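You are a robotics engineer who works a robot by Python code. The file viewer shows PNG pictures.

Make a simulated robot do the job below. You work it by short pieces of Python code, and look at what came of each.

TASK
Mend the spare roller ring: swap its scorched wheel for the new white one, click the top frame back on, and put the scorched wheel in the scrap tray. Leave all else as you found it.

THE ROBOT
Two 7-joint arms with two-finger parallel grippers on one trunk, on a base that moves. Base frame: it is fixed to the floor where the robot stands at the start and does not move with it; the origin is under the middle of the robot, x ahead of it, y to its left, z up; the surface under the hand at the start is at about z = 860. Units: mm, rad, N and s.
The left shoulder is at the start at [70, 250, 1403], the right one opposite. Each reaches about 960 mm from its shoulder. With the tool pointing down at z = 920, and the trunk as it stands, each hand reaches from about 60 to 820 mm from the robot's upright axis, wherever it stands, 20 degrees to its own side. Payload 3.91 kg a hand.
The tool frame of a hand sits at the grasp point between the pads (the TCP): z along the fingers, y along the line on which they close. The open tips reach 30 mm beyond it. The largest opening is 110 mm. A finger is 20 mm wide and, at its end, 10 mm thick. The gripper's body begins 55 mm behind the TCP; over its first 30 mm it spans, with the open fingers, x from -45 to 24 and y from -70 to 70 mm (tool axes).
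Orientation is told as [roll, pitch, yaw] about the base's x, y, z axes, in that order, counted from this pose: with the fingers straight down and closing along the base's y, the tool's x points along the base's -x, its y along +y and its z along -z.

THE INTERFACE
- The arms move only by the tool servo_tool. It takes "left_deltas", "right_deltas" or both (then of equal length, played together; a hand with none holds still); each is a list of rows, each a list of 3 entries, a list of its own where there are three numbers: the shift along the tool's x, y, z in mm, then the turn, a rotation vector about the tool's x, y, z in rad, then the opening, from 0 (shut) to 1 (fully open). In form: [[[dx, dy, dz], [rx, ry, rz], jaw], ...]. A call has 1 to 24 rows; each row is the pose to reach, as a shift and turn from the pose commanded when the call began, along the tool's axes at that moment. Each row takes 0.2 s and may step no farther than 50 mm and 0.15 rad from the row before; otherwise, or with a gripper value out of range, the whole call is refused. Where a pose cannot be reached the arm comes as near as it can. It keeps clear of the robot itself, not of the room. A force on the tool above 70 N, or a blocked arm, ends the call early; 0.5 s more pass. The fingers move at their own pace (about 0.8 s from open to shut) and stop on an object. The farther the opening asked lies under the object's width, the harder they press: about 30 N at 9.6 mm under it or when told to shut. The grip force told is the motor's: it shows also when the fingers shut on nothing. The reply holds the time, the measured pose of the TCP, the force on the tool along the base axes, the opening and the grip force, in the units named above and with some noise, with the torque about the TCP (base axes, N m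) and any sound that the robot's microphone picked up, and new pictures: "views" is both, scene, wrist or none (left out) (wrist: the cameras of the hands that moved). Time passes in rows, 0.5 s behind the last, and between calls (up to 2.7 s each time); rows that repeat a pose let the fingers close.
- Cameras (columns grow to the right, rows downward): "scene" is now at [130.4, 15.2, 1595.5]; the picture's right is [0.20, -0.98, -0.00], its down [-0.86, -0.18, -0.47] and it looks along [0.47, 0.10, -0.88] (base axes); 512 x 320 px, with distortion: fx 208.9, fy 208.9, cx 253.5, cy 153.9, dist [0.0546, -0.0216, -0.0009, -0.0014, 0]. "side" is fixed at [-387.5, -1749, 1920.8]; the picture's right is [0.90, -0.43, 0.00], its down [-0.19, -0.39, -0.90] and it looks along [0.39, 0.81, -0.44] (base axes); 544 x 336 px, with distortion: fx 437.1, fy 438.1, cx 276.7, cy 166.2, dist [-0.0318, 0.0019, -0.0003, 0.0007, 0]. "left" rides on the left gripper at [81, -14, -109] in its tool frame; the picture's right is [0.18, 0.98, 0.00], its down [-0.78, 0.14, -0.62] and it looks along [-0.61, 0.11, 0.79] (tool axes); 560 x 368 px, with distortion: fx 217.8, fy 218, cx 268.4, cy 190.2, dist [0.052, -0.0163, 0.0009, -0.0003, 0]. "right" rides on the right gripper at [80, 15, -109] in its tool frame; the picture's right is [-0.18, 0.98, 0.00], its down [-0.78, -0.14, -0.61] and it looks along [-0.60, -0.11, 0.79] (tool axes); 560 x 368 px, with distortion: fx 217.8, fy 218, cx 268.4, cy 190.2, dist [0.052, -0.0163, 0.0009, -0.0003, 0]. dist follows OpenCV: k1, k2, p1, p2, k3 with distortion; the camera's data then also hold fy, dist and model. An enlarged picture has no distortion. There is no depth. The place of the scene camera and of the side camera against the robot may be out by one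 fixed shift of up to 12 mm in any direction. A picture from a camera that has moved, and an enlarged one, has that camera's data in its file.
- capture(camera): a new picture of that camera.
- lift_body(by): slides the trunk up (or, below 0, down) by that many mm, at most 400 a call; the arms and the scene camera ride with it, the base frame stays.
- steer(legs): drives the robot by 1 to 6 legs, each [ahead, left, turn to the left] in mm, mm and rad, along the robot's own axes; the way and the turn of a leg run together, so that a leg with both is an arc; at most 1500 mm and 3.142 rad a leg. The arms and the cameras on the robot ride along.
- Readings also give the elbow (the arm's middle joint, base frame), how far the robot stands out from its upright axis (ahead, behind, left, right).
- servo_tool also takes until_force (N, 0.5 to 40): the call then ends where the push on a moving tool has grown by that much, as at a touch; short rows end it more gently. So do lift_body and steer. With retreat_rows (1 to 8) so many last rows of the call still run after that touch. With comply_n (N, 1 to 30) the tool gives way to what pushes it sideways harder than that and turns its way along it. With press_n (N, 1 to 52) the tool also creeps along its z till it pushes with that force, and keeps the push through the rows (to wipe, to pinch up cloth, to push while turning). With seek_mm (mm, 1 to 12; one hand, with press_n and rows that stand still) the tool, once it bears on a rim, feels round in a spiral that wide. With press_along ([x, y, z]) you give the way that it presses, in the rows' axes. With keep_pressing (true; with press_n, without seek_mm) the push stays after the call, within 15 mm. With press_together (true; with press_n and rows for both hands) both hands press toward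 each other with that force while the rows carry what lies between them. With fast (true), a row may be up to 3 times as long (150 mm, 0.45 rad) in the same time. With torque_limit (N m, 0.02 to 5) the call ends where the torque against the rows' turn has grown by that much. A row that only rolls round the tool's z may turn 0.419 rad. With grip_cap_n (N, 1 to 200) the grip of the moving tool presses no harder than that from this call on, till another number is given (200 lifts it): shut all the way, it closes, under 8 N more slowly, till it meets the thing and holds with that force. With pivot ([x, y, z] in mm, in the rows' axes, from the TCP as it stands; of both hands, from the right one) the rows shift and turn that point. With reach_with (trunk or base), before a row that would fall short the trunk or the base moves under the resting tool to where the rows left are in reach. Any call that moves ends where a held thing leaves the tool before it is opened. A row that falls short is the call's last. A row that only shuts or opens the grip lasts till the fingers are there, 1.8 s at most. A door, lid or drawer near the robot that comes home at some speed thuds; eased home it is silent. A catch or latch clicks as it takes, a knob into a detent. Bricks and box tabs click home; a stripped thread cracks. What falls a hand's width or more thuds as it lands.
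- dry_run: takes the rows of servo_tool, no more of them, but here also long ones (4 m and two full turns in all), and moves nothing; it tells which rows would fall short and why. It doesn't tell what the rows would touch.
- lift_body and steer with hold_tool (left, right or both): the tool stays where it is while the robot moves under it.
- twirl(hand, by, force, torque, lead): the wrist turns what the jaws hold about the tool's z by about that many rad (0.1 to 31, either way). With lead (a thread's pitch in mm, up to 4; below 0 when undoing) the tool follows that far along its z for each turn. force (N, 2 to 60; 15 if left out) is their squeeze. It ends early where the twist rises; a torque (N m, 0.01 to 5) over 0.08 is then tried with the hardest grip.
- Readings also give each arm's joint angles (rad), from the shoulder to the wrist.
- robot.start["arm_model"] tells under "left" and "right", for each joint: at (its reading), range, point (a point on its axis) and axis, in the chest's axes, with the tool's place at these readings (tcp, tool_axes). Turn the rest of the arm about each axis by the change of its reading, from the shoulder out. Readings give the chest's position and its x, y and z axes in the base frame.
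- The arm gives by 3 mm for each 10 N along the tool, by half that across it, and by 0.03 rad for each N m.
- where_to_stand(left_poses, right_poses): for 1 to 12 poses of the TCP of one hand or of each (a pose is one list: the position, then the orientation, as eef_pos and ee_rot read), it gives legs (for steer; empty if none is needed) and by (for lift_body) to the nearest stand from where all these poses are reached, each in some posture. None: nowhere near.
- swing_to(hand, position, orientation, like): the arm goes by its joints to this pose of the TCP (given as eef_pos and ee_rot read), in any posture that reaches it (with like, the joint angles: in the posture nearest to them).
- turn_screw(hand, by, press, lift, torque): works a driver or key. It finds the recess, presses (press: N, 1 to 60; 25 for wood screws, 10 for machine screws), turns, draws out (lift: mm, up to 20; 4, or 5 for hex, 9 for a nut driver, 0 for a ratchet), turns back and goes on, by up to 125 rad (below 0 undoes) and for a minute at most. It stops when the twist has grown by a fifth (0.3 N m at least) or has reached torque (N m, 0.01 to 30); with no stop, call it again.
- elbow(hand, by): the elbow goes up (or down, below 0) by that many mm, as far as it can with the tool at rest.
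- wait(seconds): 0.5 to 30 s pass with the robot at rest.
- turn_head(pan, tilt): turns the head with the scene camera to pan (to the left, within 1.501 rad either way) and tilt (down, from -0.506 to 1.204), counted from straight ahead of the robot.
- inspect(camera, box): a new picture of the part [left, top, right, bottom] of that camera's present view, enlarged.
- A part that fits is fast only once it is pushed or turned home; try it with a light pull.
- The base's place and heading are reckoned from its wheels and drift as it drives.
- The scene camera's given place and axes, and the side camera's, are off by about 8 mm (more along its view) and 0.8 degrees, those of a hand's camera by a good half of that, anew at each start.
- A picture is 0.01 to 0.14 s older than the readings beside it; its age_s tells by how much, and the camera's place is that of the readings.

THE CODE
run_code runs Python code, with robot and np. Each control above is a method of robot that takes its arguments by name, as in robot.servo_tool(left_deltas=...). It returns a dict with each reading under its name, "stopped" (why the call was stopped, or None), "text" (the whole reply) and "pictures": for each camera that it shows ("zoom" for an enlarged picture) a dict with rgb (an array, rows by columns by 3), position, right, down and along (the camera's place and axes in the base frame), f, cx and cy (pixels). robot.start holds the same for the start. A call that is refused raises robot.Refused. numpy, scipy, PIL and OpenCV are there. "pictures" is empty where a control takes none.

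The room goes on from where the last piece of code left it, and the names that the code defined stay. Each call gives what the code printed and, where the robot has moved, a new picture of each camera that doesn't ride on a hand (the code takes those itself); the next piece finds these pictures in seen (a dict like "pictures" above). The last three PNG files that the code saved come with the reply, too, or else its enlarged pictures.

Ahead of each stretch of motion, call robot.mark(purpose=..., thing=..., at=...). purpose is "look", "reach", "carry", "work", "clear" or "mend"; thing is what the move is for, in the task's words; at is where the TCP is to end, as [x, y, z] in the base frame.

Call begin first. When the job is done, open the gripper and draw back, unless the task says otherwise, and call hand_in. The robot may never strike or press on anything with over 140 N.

Request:
begin()

```text
The code runs in /workdir/runs/start0.
clock: 0.0
left_eef_pos: [446.9, 365.5, 1031.6]
left_ee_rot: [0.0, 0.003, 0.0]
left_ft_force: [0.8, 0.8, -1.0]
left_ft_torque: [-0.02, -0.01, -0.02]
left_width: 109.9
left_gripper_force: 0.0
left_joint angles: [1.831, -0.41, 2.435, 2.065, -1.414, -0.796, -1.611]
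left_elbow: [429.0, 101.4, 1483.4]
right_eef_pos: [423.9, 1.1, 1104.3]
right_ee_rot: [0.001, -0.001, 0.001]
right_ft_force: [0.2, 0.5, -0.1]
right_ft_torque: [0.04, 0.01, 0.02]
right_width: 109.9
right_gripper_force: 0.0
right_joint angles: [0.998, 0.314, -1.295, 2.021, 1.098, -1.861, 1.56]
right_elbow: [397.7, -354.8, 1198.8]
trunk travel left (down, up): [-838.0, 102.0]
robot x, y, heading: [3.0, 0.3, 0.004]
stands out: [509.0, 290.0, 435.0, 425.0]
chest position: [5.6, -0.4, 1402.1]
chest axes: [[1.0, 0.0, -0.0039], [0.0, 1.0, 0.0], [0.0039, 0.0, 1.0]]
head pan, tilt: [0.202, 1.072]
at 0 s; pictures: scene, side
```

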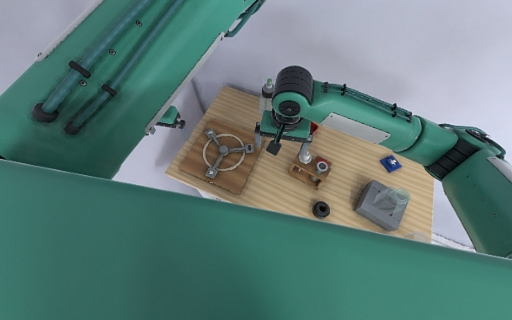

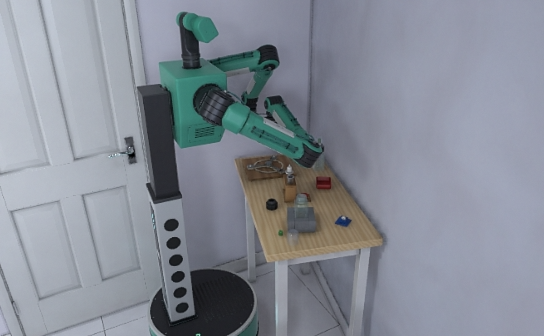

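```python
from PIL import Image
import cv2
print(robot.start.keys())
def save(p,name,scale=1):
    im=Image.fromarray(np.asarray(p['rgb']).astype(np.uint8))
    if scale!=1: im=im.resize((int(im.width*scale),int(im.height*scale)),Image.LANCZOS)
    im.save(name)
r=robot.inspect(camera='scene',box=[170,110,280,200])
print(r['text'])
z1=r['pictures']['zoom']; print({k:v for k,v in z1.items() if k!='rgb'}, z1['rgb'].shape)
save(z1,'a.png')
r=robot.inspect(camera='scene',box=[270,120,380,230])
z2=r['pictures']['zoom'];save(z2,'b.png')
r=robot.inspect(camera='side',box=[230,140,370,250])
z3=r['pictures']['zoom'];save(z3,'c.png')
```

```text
dict_keys(['stopped', 'text', 'clock', 'left_eef_pos', 'left_ee_rot', 'left_ft_force', 'left_ft_torque', 'left_width', 'left_gripper_force', 'left_joint angles', 'left_elbow', 'right_eef_pos', 'right_ee_rot', 'right_ft_force', 'right_ft_torque', 'right_width', 'right_gripper_force', 'right_joint angles', 'right_elbow', 'trunk travel left (down, up)', 'robot x, y, heading', 'stands out', 'chest position', 'chest axes', 'head pan, tilt', 'pictures', 'arm_model'])
3.57 times; it has an f, cx and cy of its own
{'position': array([ 130.4,   15.2, 1595.5]), 'right': array([ 2.006e-01, -9.797e-01, -8.000e-04]), 'down': array([-0.8622, -0.1762, -0.4749]), 'along': array([ 0.4651,  0.0959, -0.88  ]), 'f': 745.2, 'cx': 356.1, 'cy': 155.9, 'age_s': 0.042} (320, 512, 3)
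at 0 s; pictures: a.png, b.png, c.png
```

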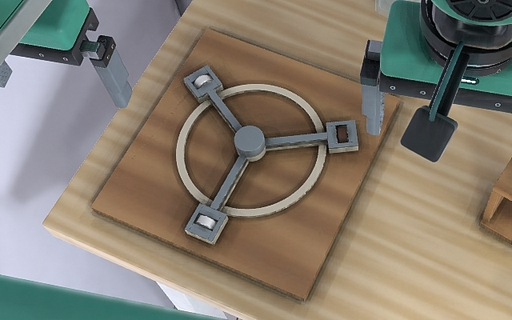

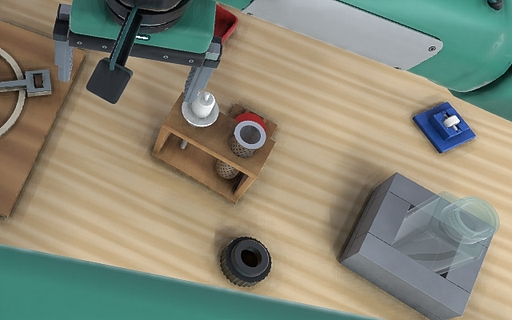

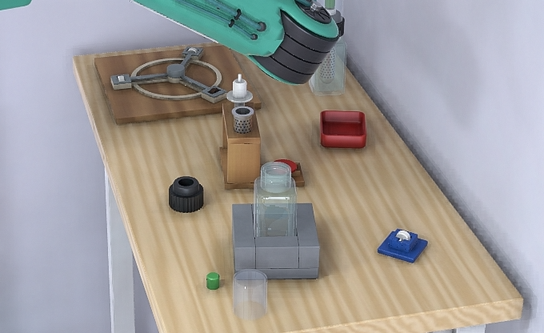

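```python
L0=robot.capture(camera='left')['pictures']['left']
R0=robot.capture(camera='right')['pictures']['right']
save(L0,'l.png',2);save(R0,'r.png',2)
print({k:v for k,v in L0.items() if k!='rgb'})
print({k:v for k,v in R0.items() if k!='rgb'})
print(robot.start['arm_model'])
```

```text
{'position': array([ 368.3,  349.3, 1140.8]), 'right': array([-1.777e-01,  9.841e-01,  6.000e-04]), 'down': array([0.7753, 0.1396, 0.616 ]), 'along': array([ 0.6061,  0.11  , -0.7877]), 'f': 217.8, 'cx': 268.4, 'cy': 190.2, 'fy': 218.0, 'dist': array([ 0.052 , -0.0163,  0.0009, -0.0003,  0.    ]), 'model': 'radial', 'age_s': 0.035}
{'position': array([ 343.2,   16.1, 1214. ]), 'right': array([0.1791, 0.9839, 0.001 ]), 'down': array([ 0.7763, -0.1419,  0.6141]), 'along': array([ 0.6043, -0.1092, -0.7892]), 'f': 217.8, 'cx': 268.4, 'cy': 190.2, 'fy': 218.0, 'dist': array([ 0.052 , -0.0163,  0.0009, -0.0003,  0.    ]), 'model': 'radial', 'age_s': 0.025}
{'left': {'at': [1.83015, -0.41085, 2.43421, 2.06438, -1.41302, -0.7957, -1.61181], 'range': [[-1.15192, 2.96706], [-0.40143, 2.56563], [-2.56563, 2.56563], [0.03491, 2.51327], [-2.86234, 2.86234], [-2.00713, 2.00713], [-3.00197, 3.00197]], 'point': [[64.5, 174.4, 0.6], [64.5, 250.0, 0.6], [170.8, 202.1, 29.2], [427.6, 102.2, 82.7], [444.5, 185.3, -2.3], [438.4, 364.9, -178.4], [438.7, 364.9, -233.4]], 'axis': [[0.0, -1.0, 0.0], [-0.2603, 0.0, 0.9655], [-0.8852, 0.3993, -0.2386], [0.124, 0.6969, 0.7064], [0.0245, -0.7138, 0.6999], [0.9991, 0.041, 0.0068], [-0.0068, -0.0002, 1.0]], 'slides': [False, False, False, False, False, False, False], 'tcp': [439.6, 364.9, -368.4], 'tool_axes': [[-1.0, 0.0, -0.0068], [0.0, 1.0, 0.0002], [0.0068, 0.0002, -1.0]]}, 'right': {'at': [0.99868, 0.31346, -1.29416, 2.02127, 1.09799, -1.86087, 1.56015], 'range':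 [[-1.15192, 2.96706], [-0.40143, 2.56563], [-2.56563, 2.56563], [0.03491, 2.51327], [-2.86234, 2.86234], [-2.00713, 2.00713], [-3.00197, 3.00197]], 'point': [[64.5, -174.4, 0.6], [64.5, -250.0, 0.6], [160.8, -287.0, -60.8], [393.2, -355.1, -202.8], [412.1, -239.2, -177.5], [414.2, 1.9, -105.4], [414.6, 1.9, -160.4]], 'axis': [[0.0, -1.0, 0.0], [-0.5381, 0.0, -0.8429], [0.8018, -0.3084, -0.5119], [0.4467, -0.2598, 0.8562], [0.0083, 0.9581, 0.2864], [0.9999, -0.0108, 0.007], [0.007, 0.0002, -1.0]], 'slides': [False, False, False, False, False, False, False], 'tcp': [415.5, 1.9, -295.4], 'tool_axes': [[-1.0, 0.0002, -0.007], [0.0002, 1.0, 0.0002], [0.007, 0.0002, -1.0]]}}
at 0 s; pictures: l.png, r.png
```

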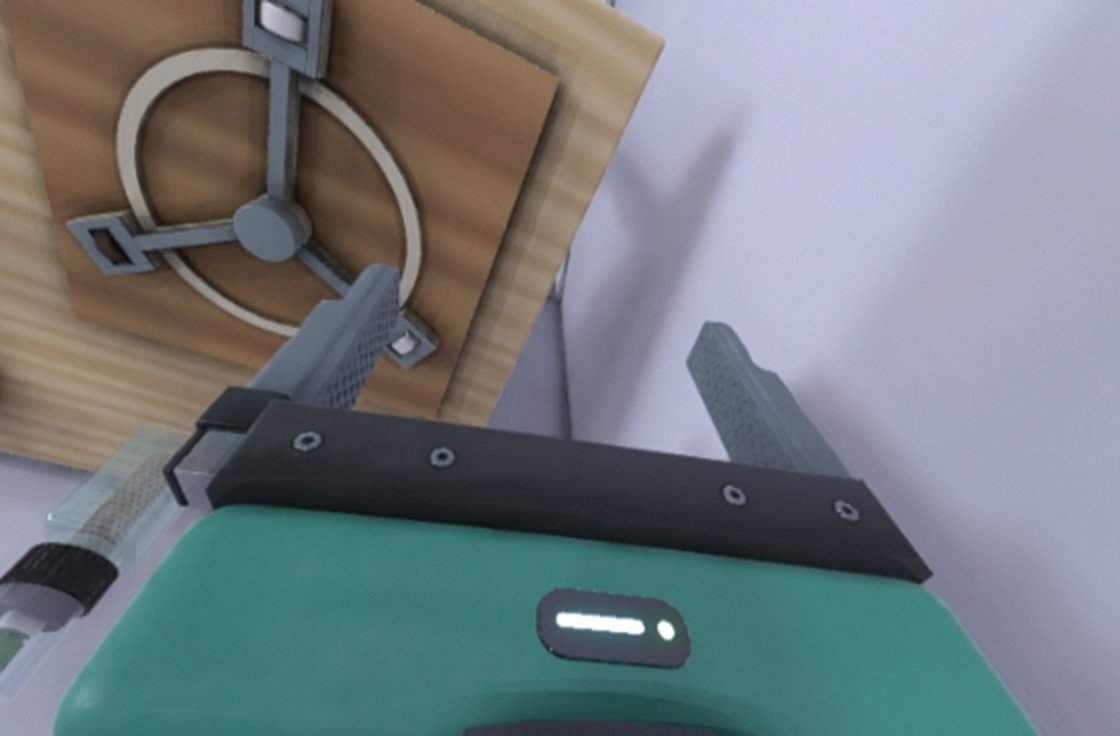

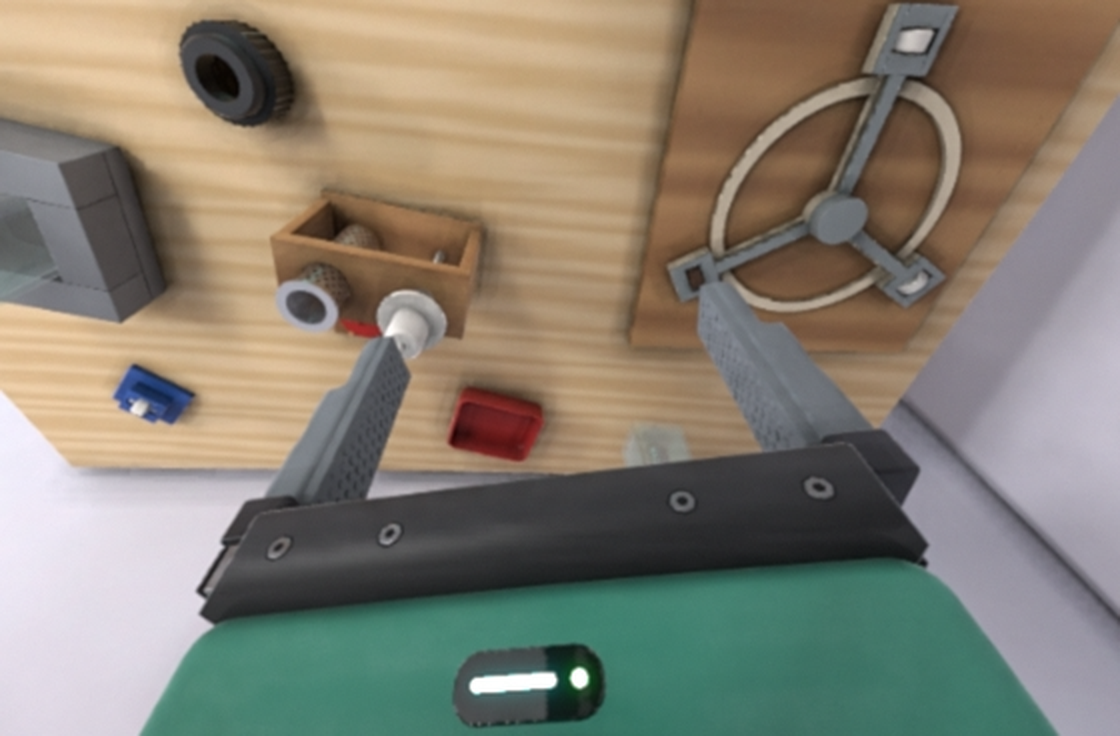

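```python
def zoom(cam,box,name=None,scale=2):
    p=robot.inspect(camera=cam,box=box)['pictures']['zoom']
    if name: save(p,name,scale)
    return p
zl1=zoom('left',[20,70,130,160],'a.png')
zl2=zoom('left',[90,0,200,70],'b.png')
zr1=zoom('right',[320,80,460,170],'c.png')
```

```text
at 0 s; pictures: a.png, b.png, c.png
```

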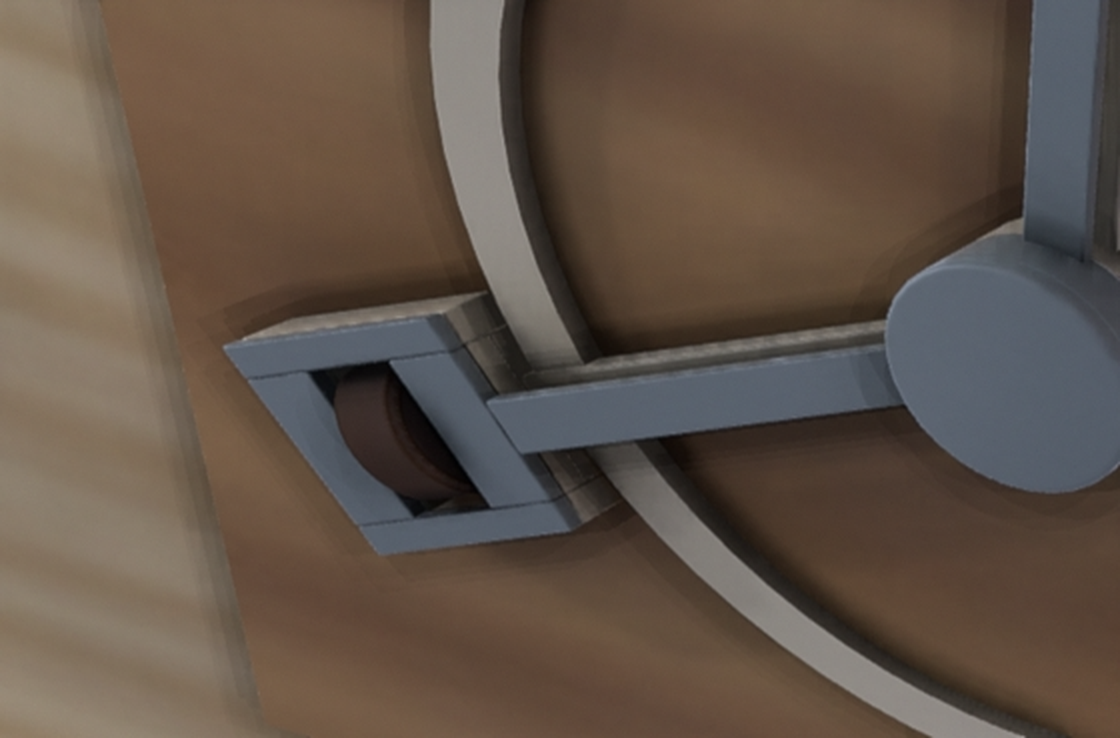

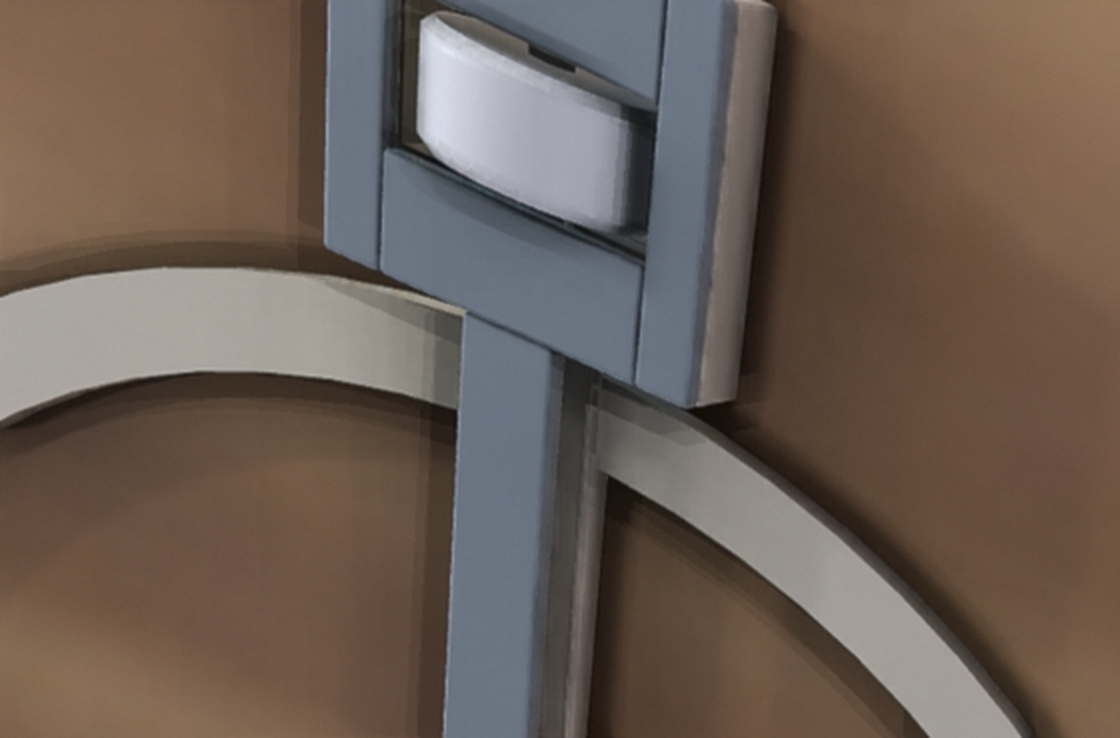

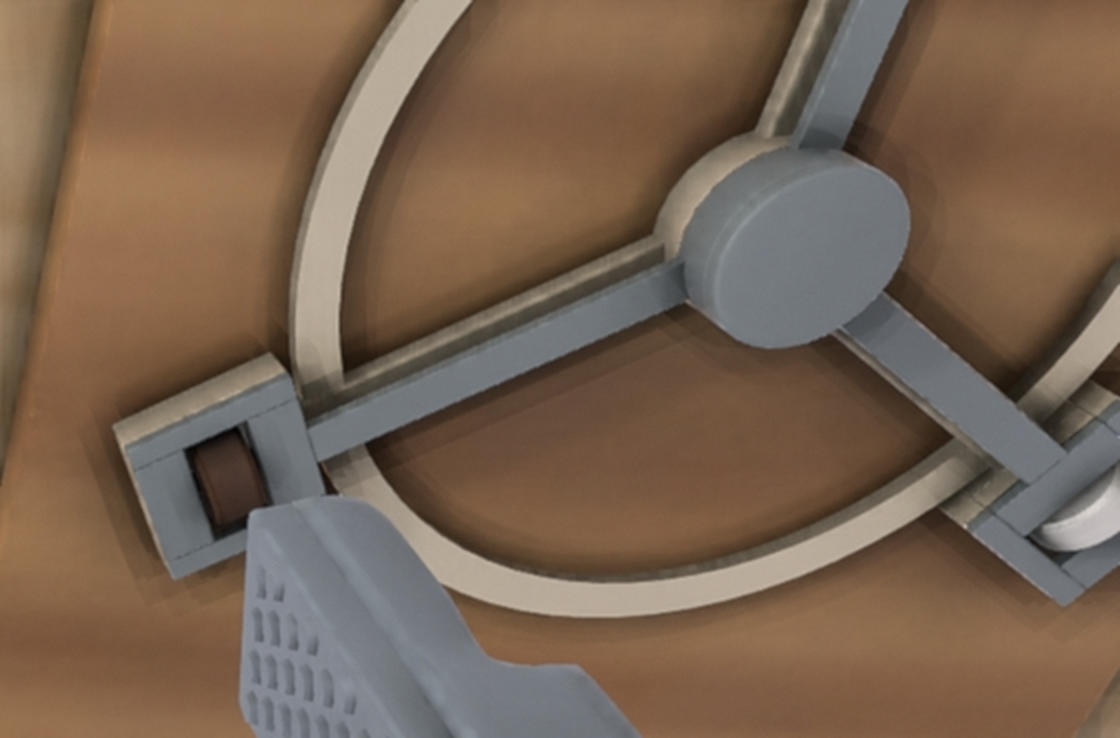

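```python
zr2=zoom('right',[40,170,115,225],'a.png')
zs1=zoom('side',[240,148,300,185],'b.png')
zs2=zoom('side',[320,200,365,235],'c.png')
```

```text
at 0 s; pictures: a.png, b.png, c.png
```

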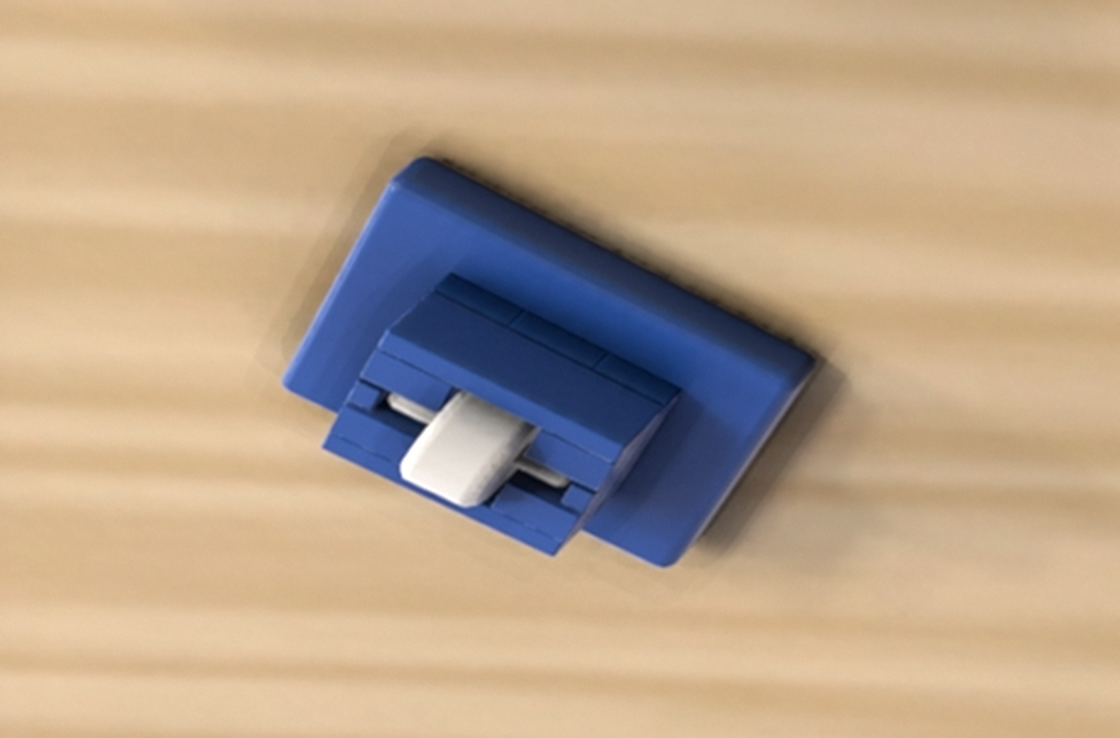

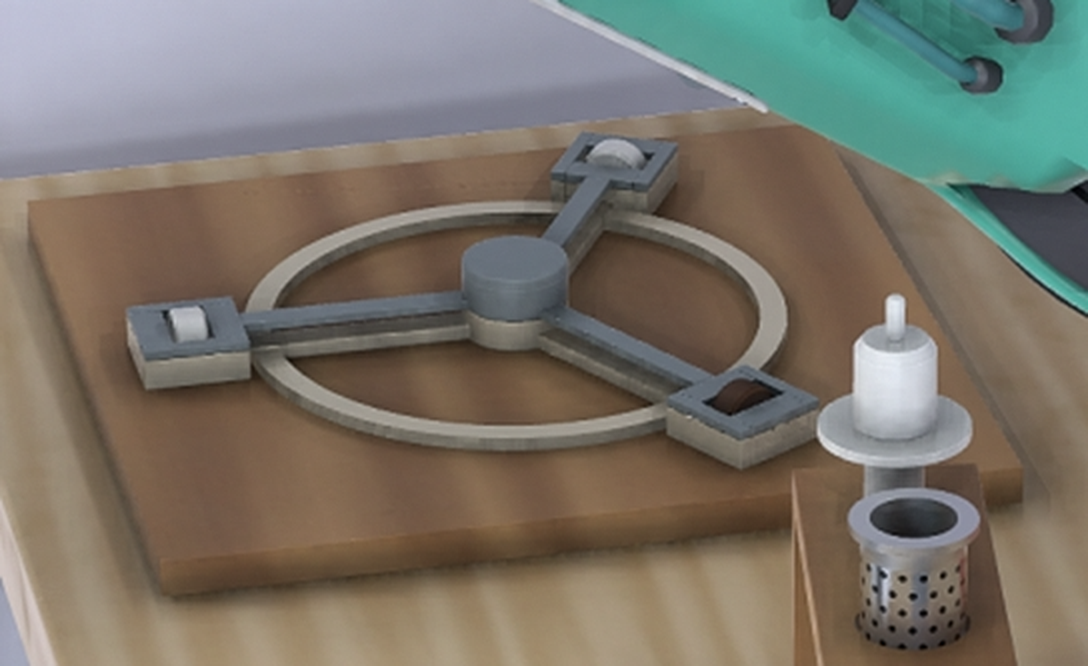

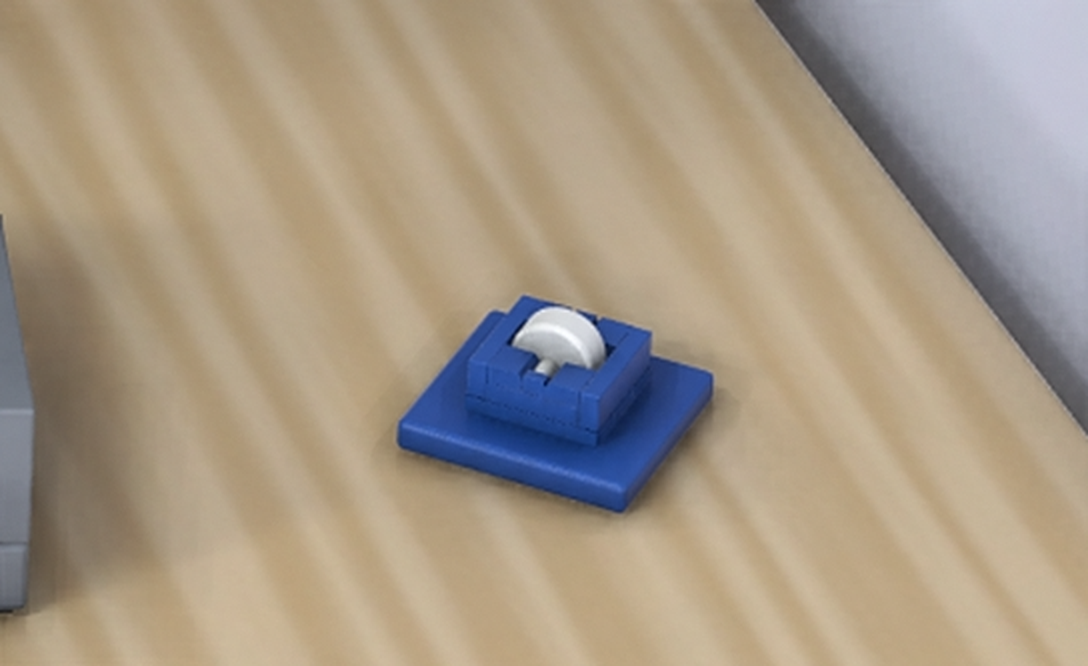

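```python
zc1=zoom('scene',[370,145,410,180],'a.png')
zc2=zoom('scene',[190,122,265,185],'b.png')
zr3=zoom('right',[200,175,360,250],'c.png')
```

```text
at 0 s; pictures: a.png, b.png, c.png
```

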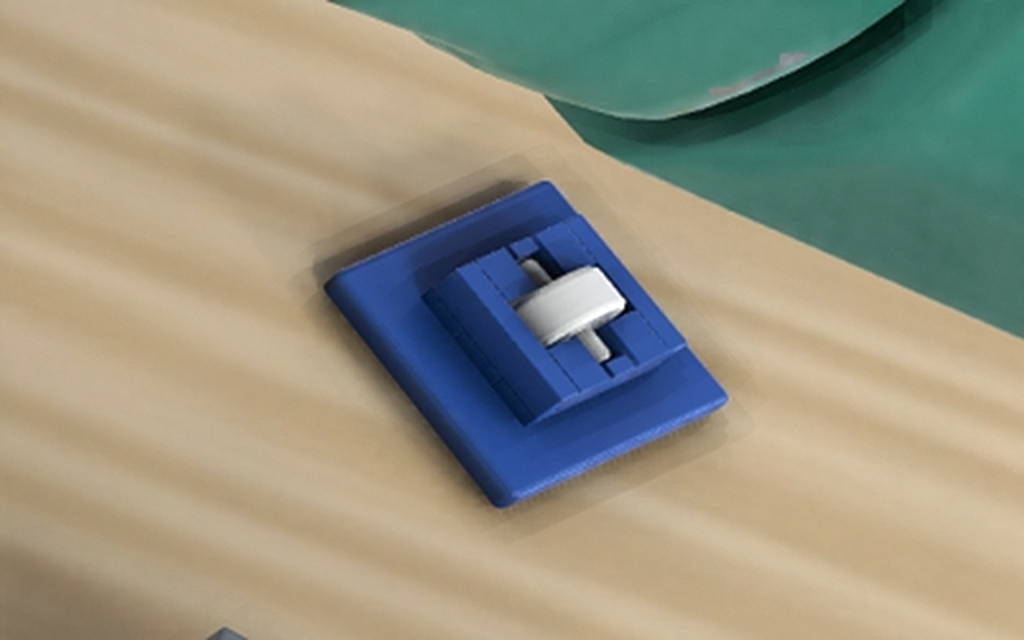

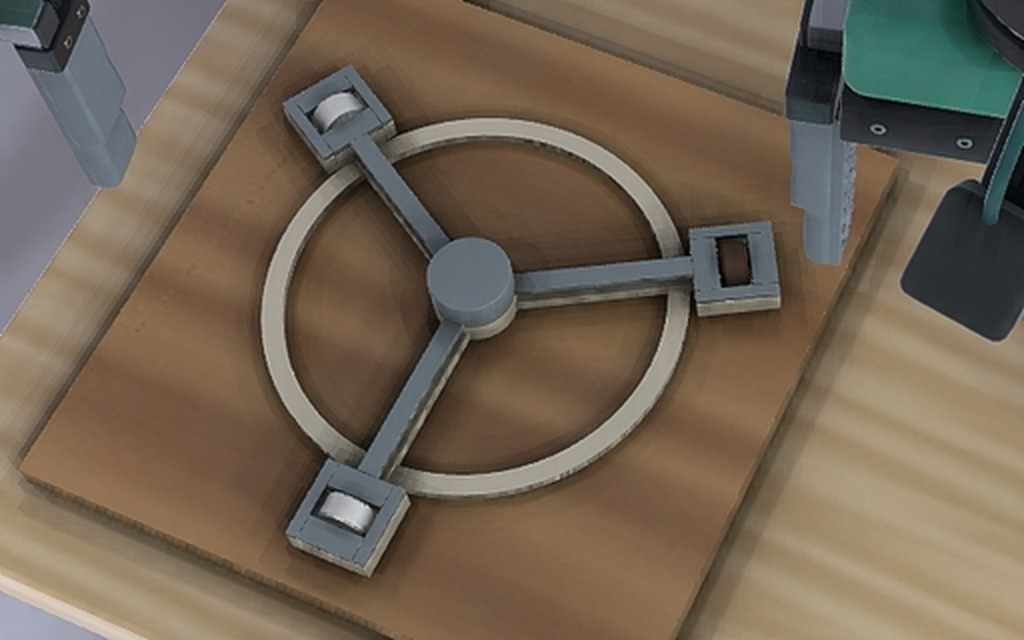

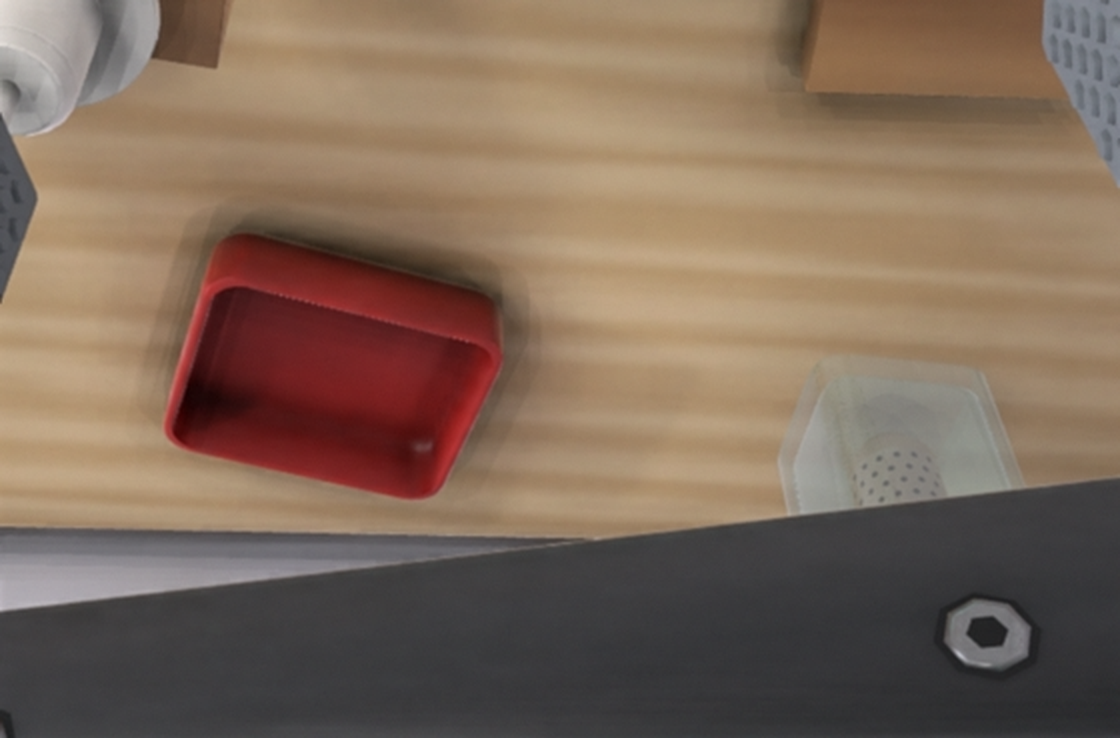

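```python
from scipy.optimize import least_squares
from scipy.spatial.transform import Rotation as Rot
np.set_printoptions(precision=2,suppress=True,linewidth=160)
def ray(p,u,v,s=2):
    u=(u+0.5)/s-0.5; v=(v+0.5)/s-0.5
    x=(u-p['cx'])/p['f']; y=(v-p['cy'])/p.get('fy',p['f'])
    if 'dist' in p:
        q=cv2.undistortPoints(np.array([[[x,y]]],float),np.eye(3),np.array(p['dist']))[0,0]; x,y=q
    d=p['along']+x*p['right']+y*p['down']
    return np.array(p['position'],float),d/np.linalg.norm(d)
def tri(obs):
    A=np.zeros((3,3));b=np.zeros(3);rs=[ray(*o) for o in obs]
    for o,d in rs:
        M=np.eye(3)-np.outer(d,d);A+=M;b+=M@o
    X=np.linalg.solve(A,b)
    return X,np.array([np.linalg.norm(np.cross(X-o,d)) for o,d in rs])
def onz(p,u,v,z,s=2):
    o,d=ray(p,u,v,s);return o+d*(z-o[2])/d[2]
print('hub',tri([(zc2,470,278),(zs1,515,260),(zr1,812,250),(L0,268,231)]))
print('hub hands',tri([(zr1,812,250),(L0,268,231)]))
print('A out near',tri([(zl1,224,346),(zr1,124,447)]),tri([(zc2,780,296),(zs1,742,434)]))
print('A in near',tri([(zl1,432,315),(zr1,287,374)]),tri([(zc2,696,303),(zs1,667,398)]))
print('A out far',tri([(zl1,380,554),(zr1,175,578)]),tri([(zc2,771,221),(zs1,819,400)]))
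print('wheel',tri([(zr2,455,455),(zc1,580,298),(zs2,560,315)]))
zl3=zoom('left',[170,140,240,200],'a.png')
zr4=zoom('right',[415,0,495,55],'b.png')
zr5=zoom('right',[425,115,485,160],'c.png')
```

```text
hub (array([487.61, 211.8 , 898.07]), array([8.21, 7.08, 4.8 , 9.75]))
hub hands (array([485.01, 213.85, 888.42]), array([1.9, 1.9]))
A out near (array([506.67,  95.87, 877.51]), array([1.46, 1.46])) (array([510.13,  92.04, 896.87]), array([1.5, 1.5]))
A in near (array([496.98, 126.72, 877.32]), array([1.72, 1.72])) (array([500.55, 122.35, 897.09]), array([1.67, 1.67]))
A out far (array([537.  , 106.  , 878.67]), array([1.59, 1.59])) (array([540.6 , 101.97, 897.44]), array([2.16, 2.16]))
wheel (array([ 564.11, -414.11,  894.99]), array([10.37,  8.2 ,  2.46]))
at 0 s; pictures: a.png, b.png, c.png
```

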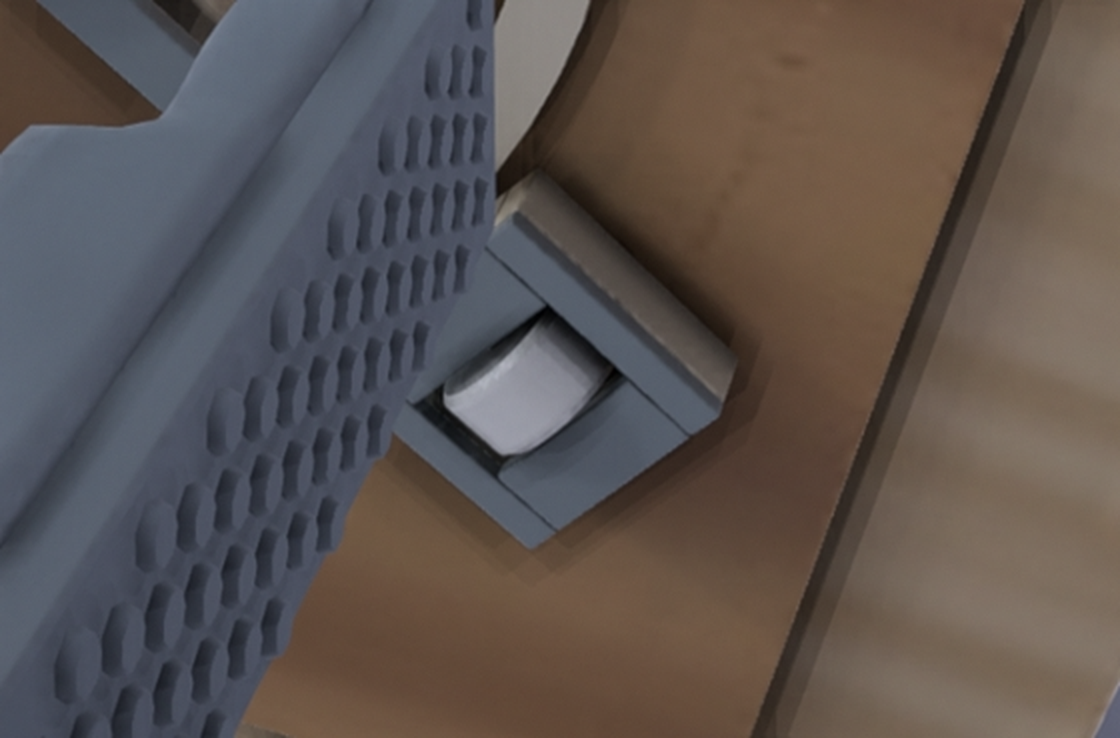

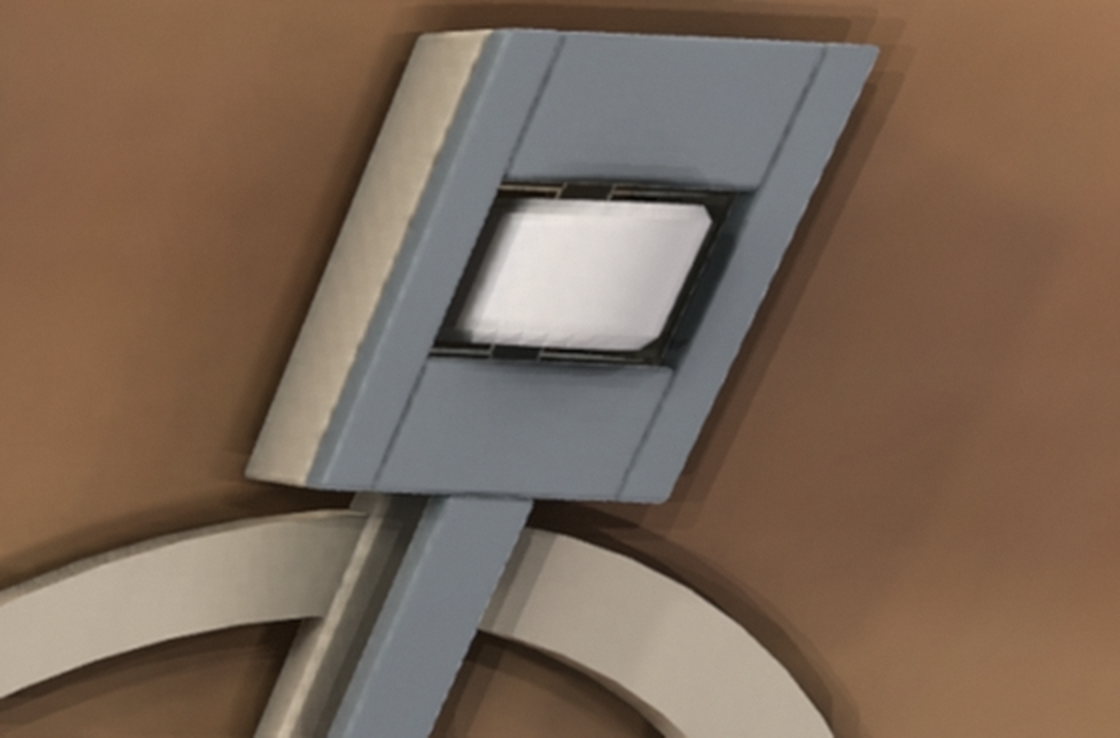

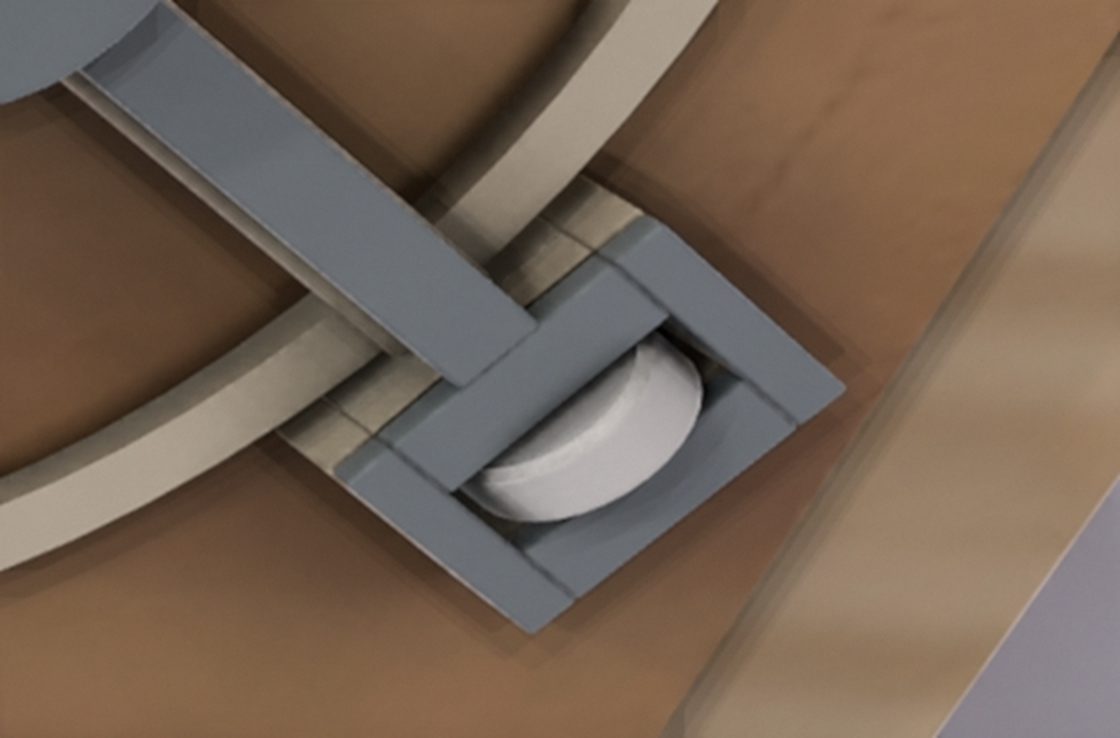

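```python
zl4=zoom('left',[200,0,345,100],'a.png')
zl5=zoom('left',[20,130,260,240],'b.png')
zr6=zoom('right',[300,110,480,240],'c.png')
```

```text
at 0 s; pictures: a.png, b.png, c.png
```

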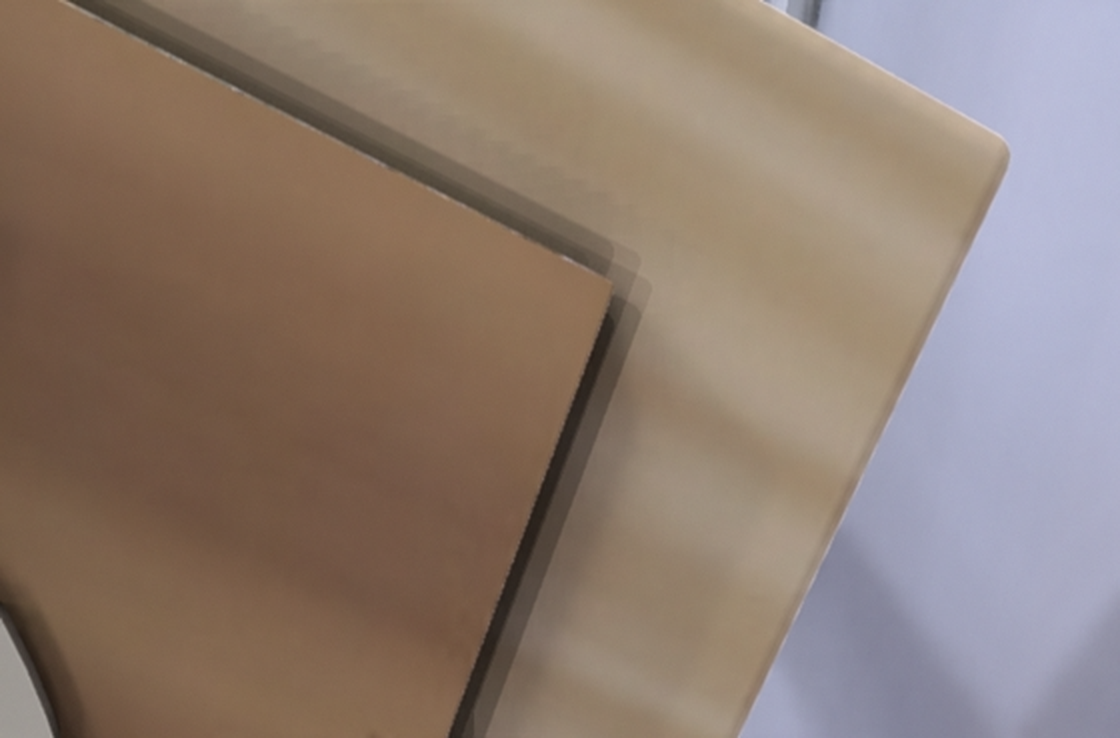

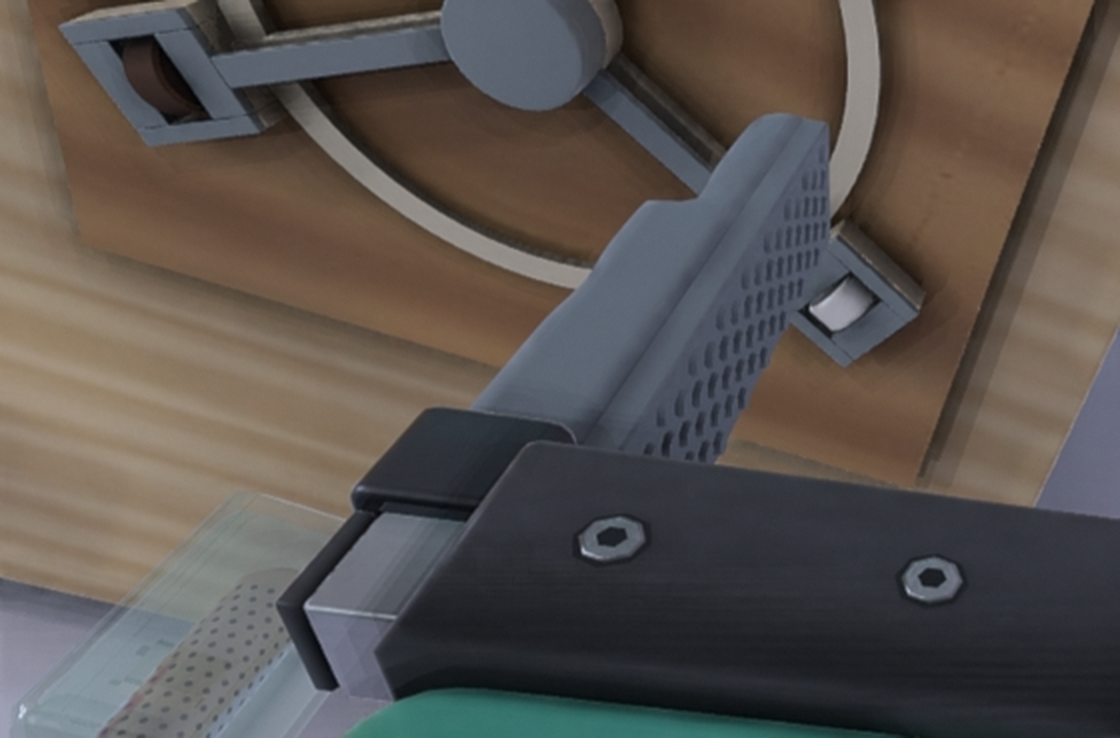

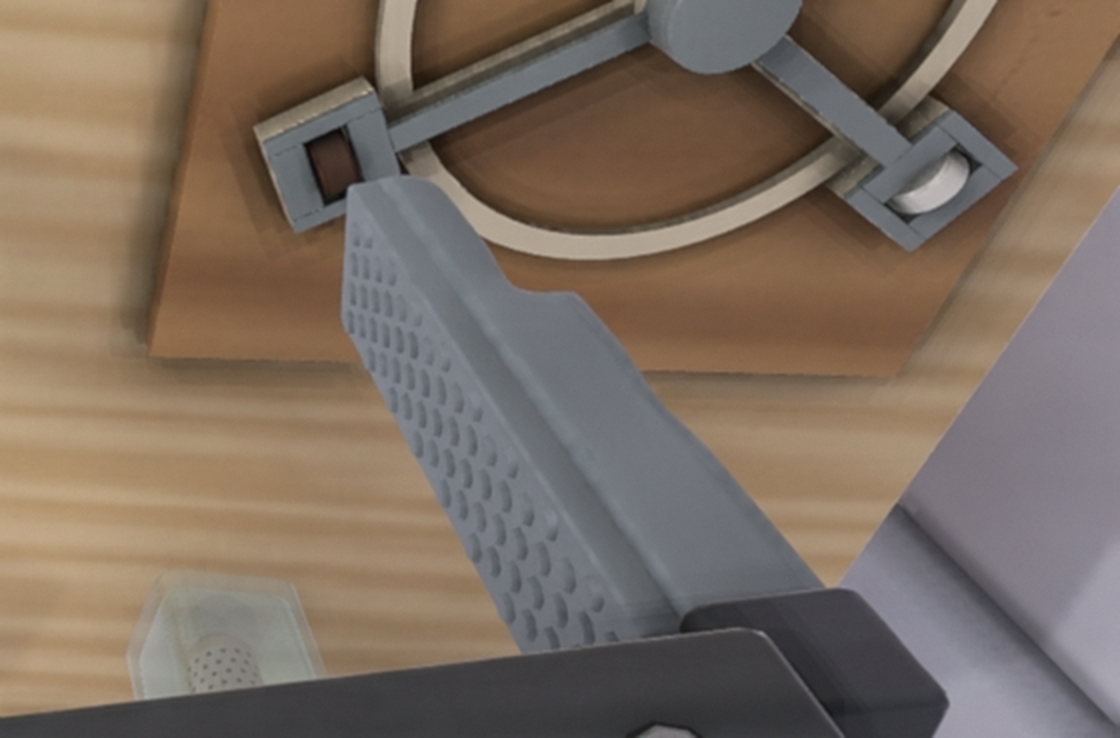

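```python
zc3=zoom('scene',[155,75,285,205],'a.png')
zs3=zoom('side',[228,150,340,215],'b.png')
zs4=zoom('side',[255,195,390,275],'c.png')
```

```text
at 0 s; pictures: a.png, b.png, c.png
```

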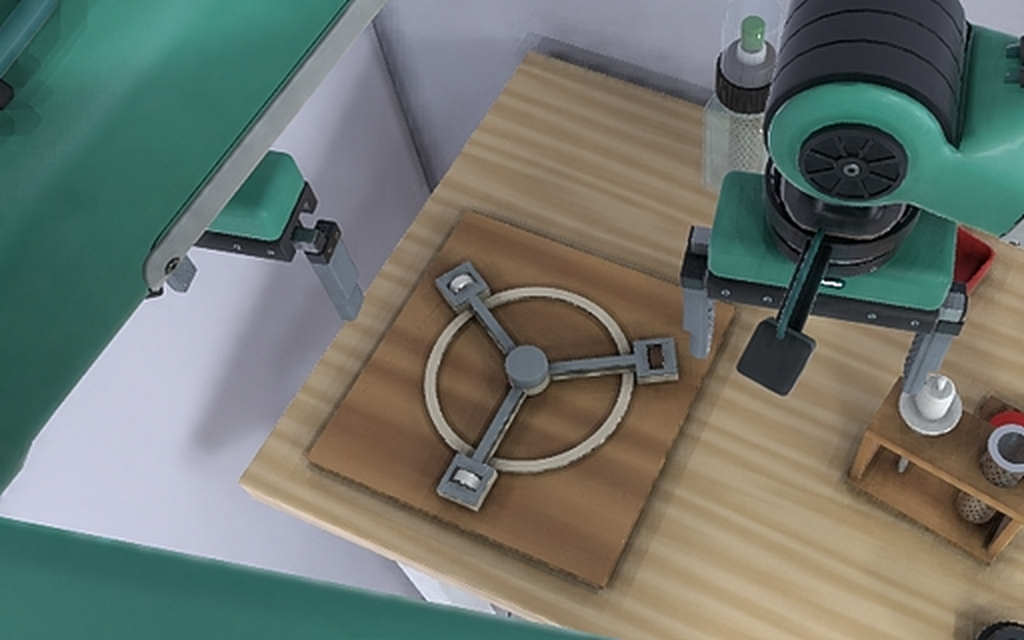

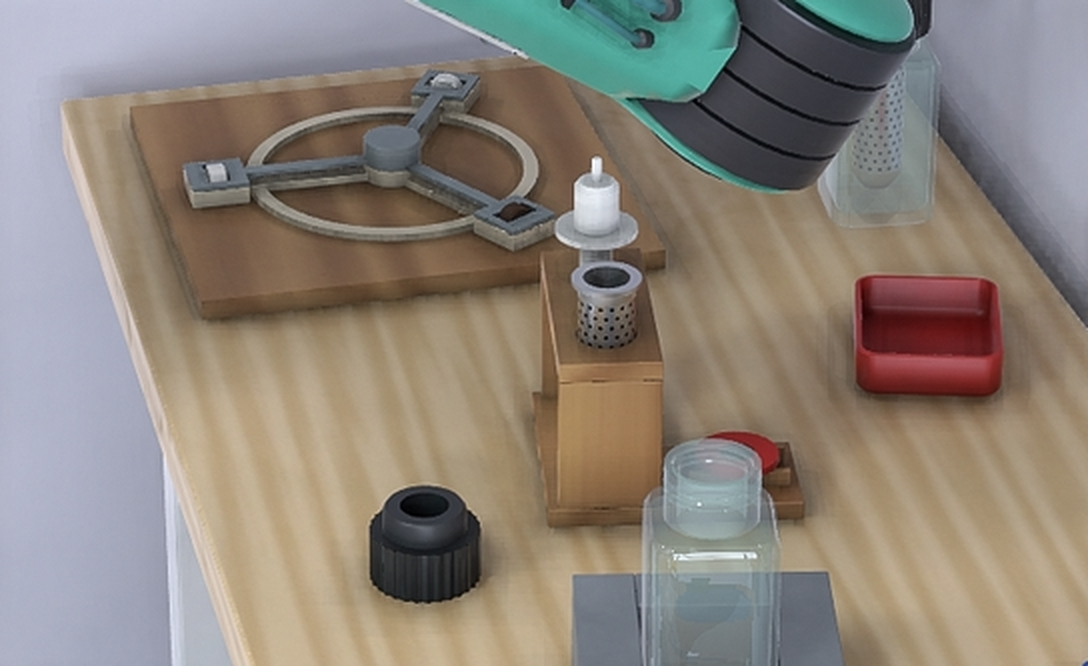

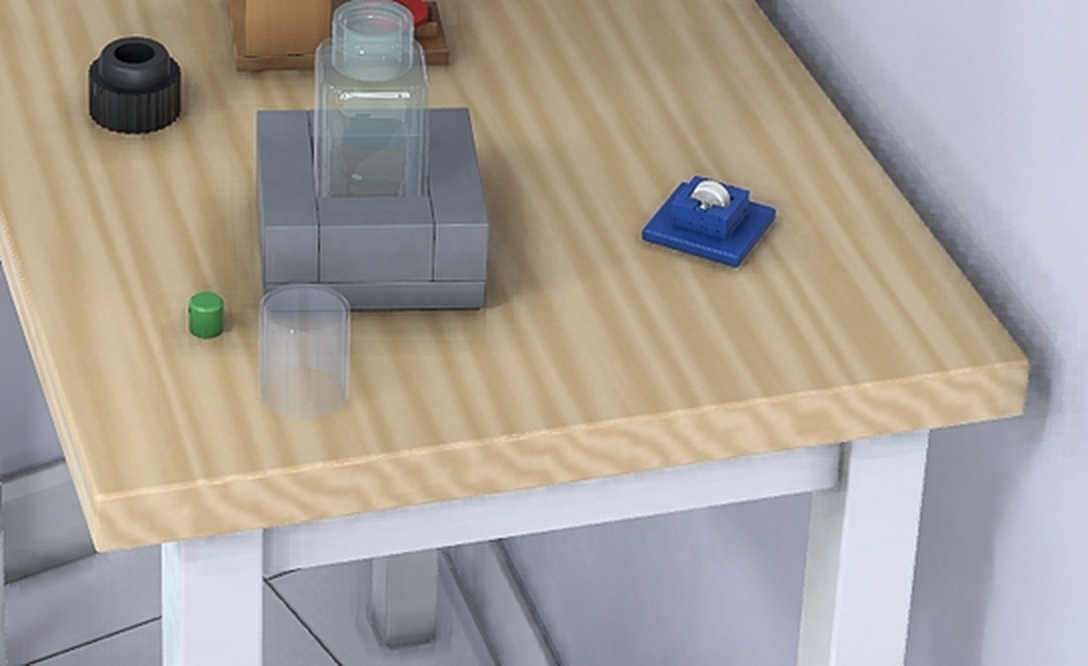

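```python
zc4=zoom('scene',[340,140,445,250],'a.png')
zr7=zoom('right',[0,40,260,245],'b.png')
zs5=zoom('side',[275,135,345,205],'c.png')
```

```text
at 0 s; pictures: a.png, b.png, c.png
```

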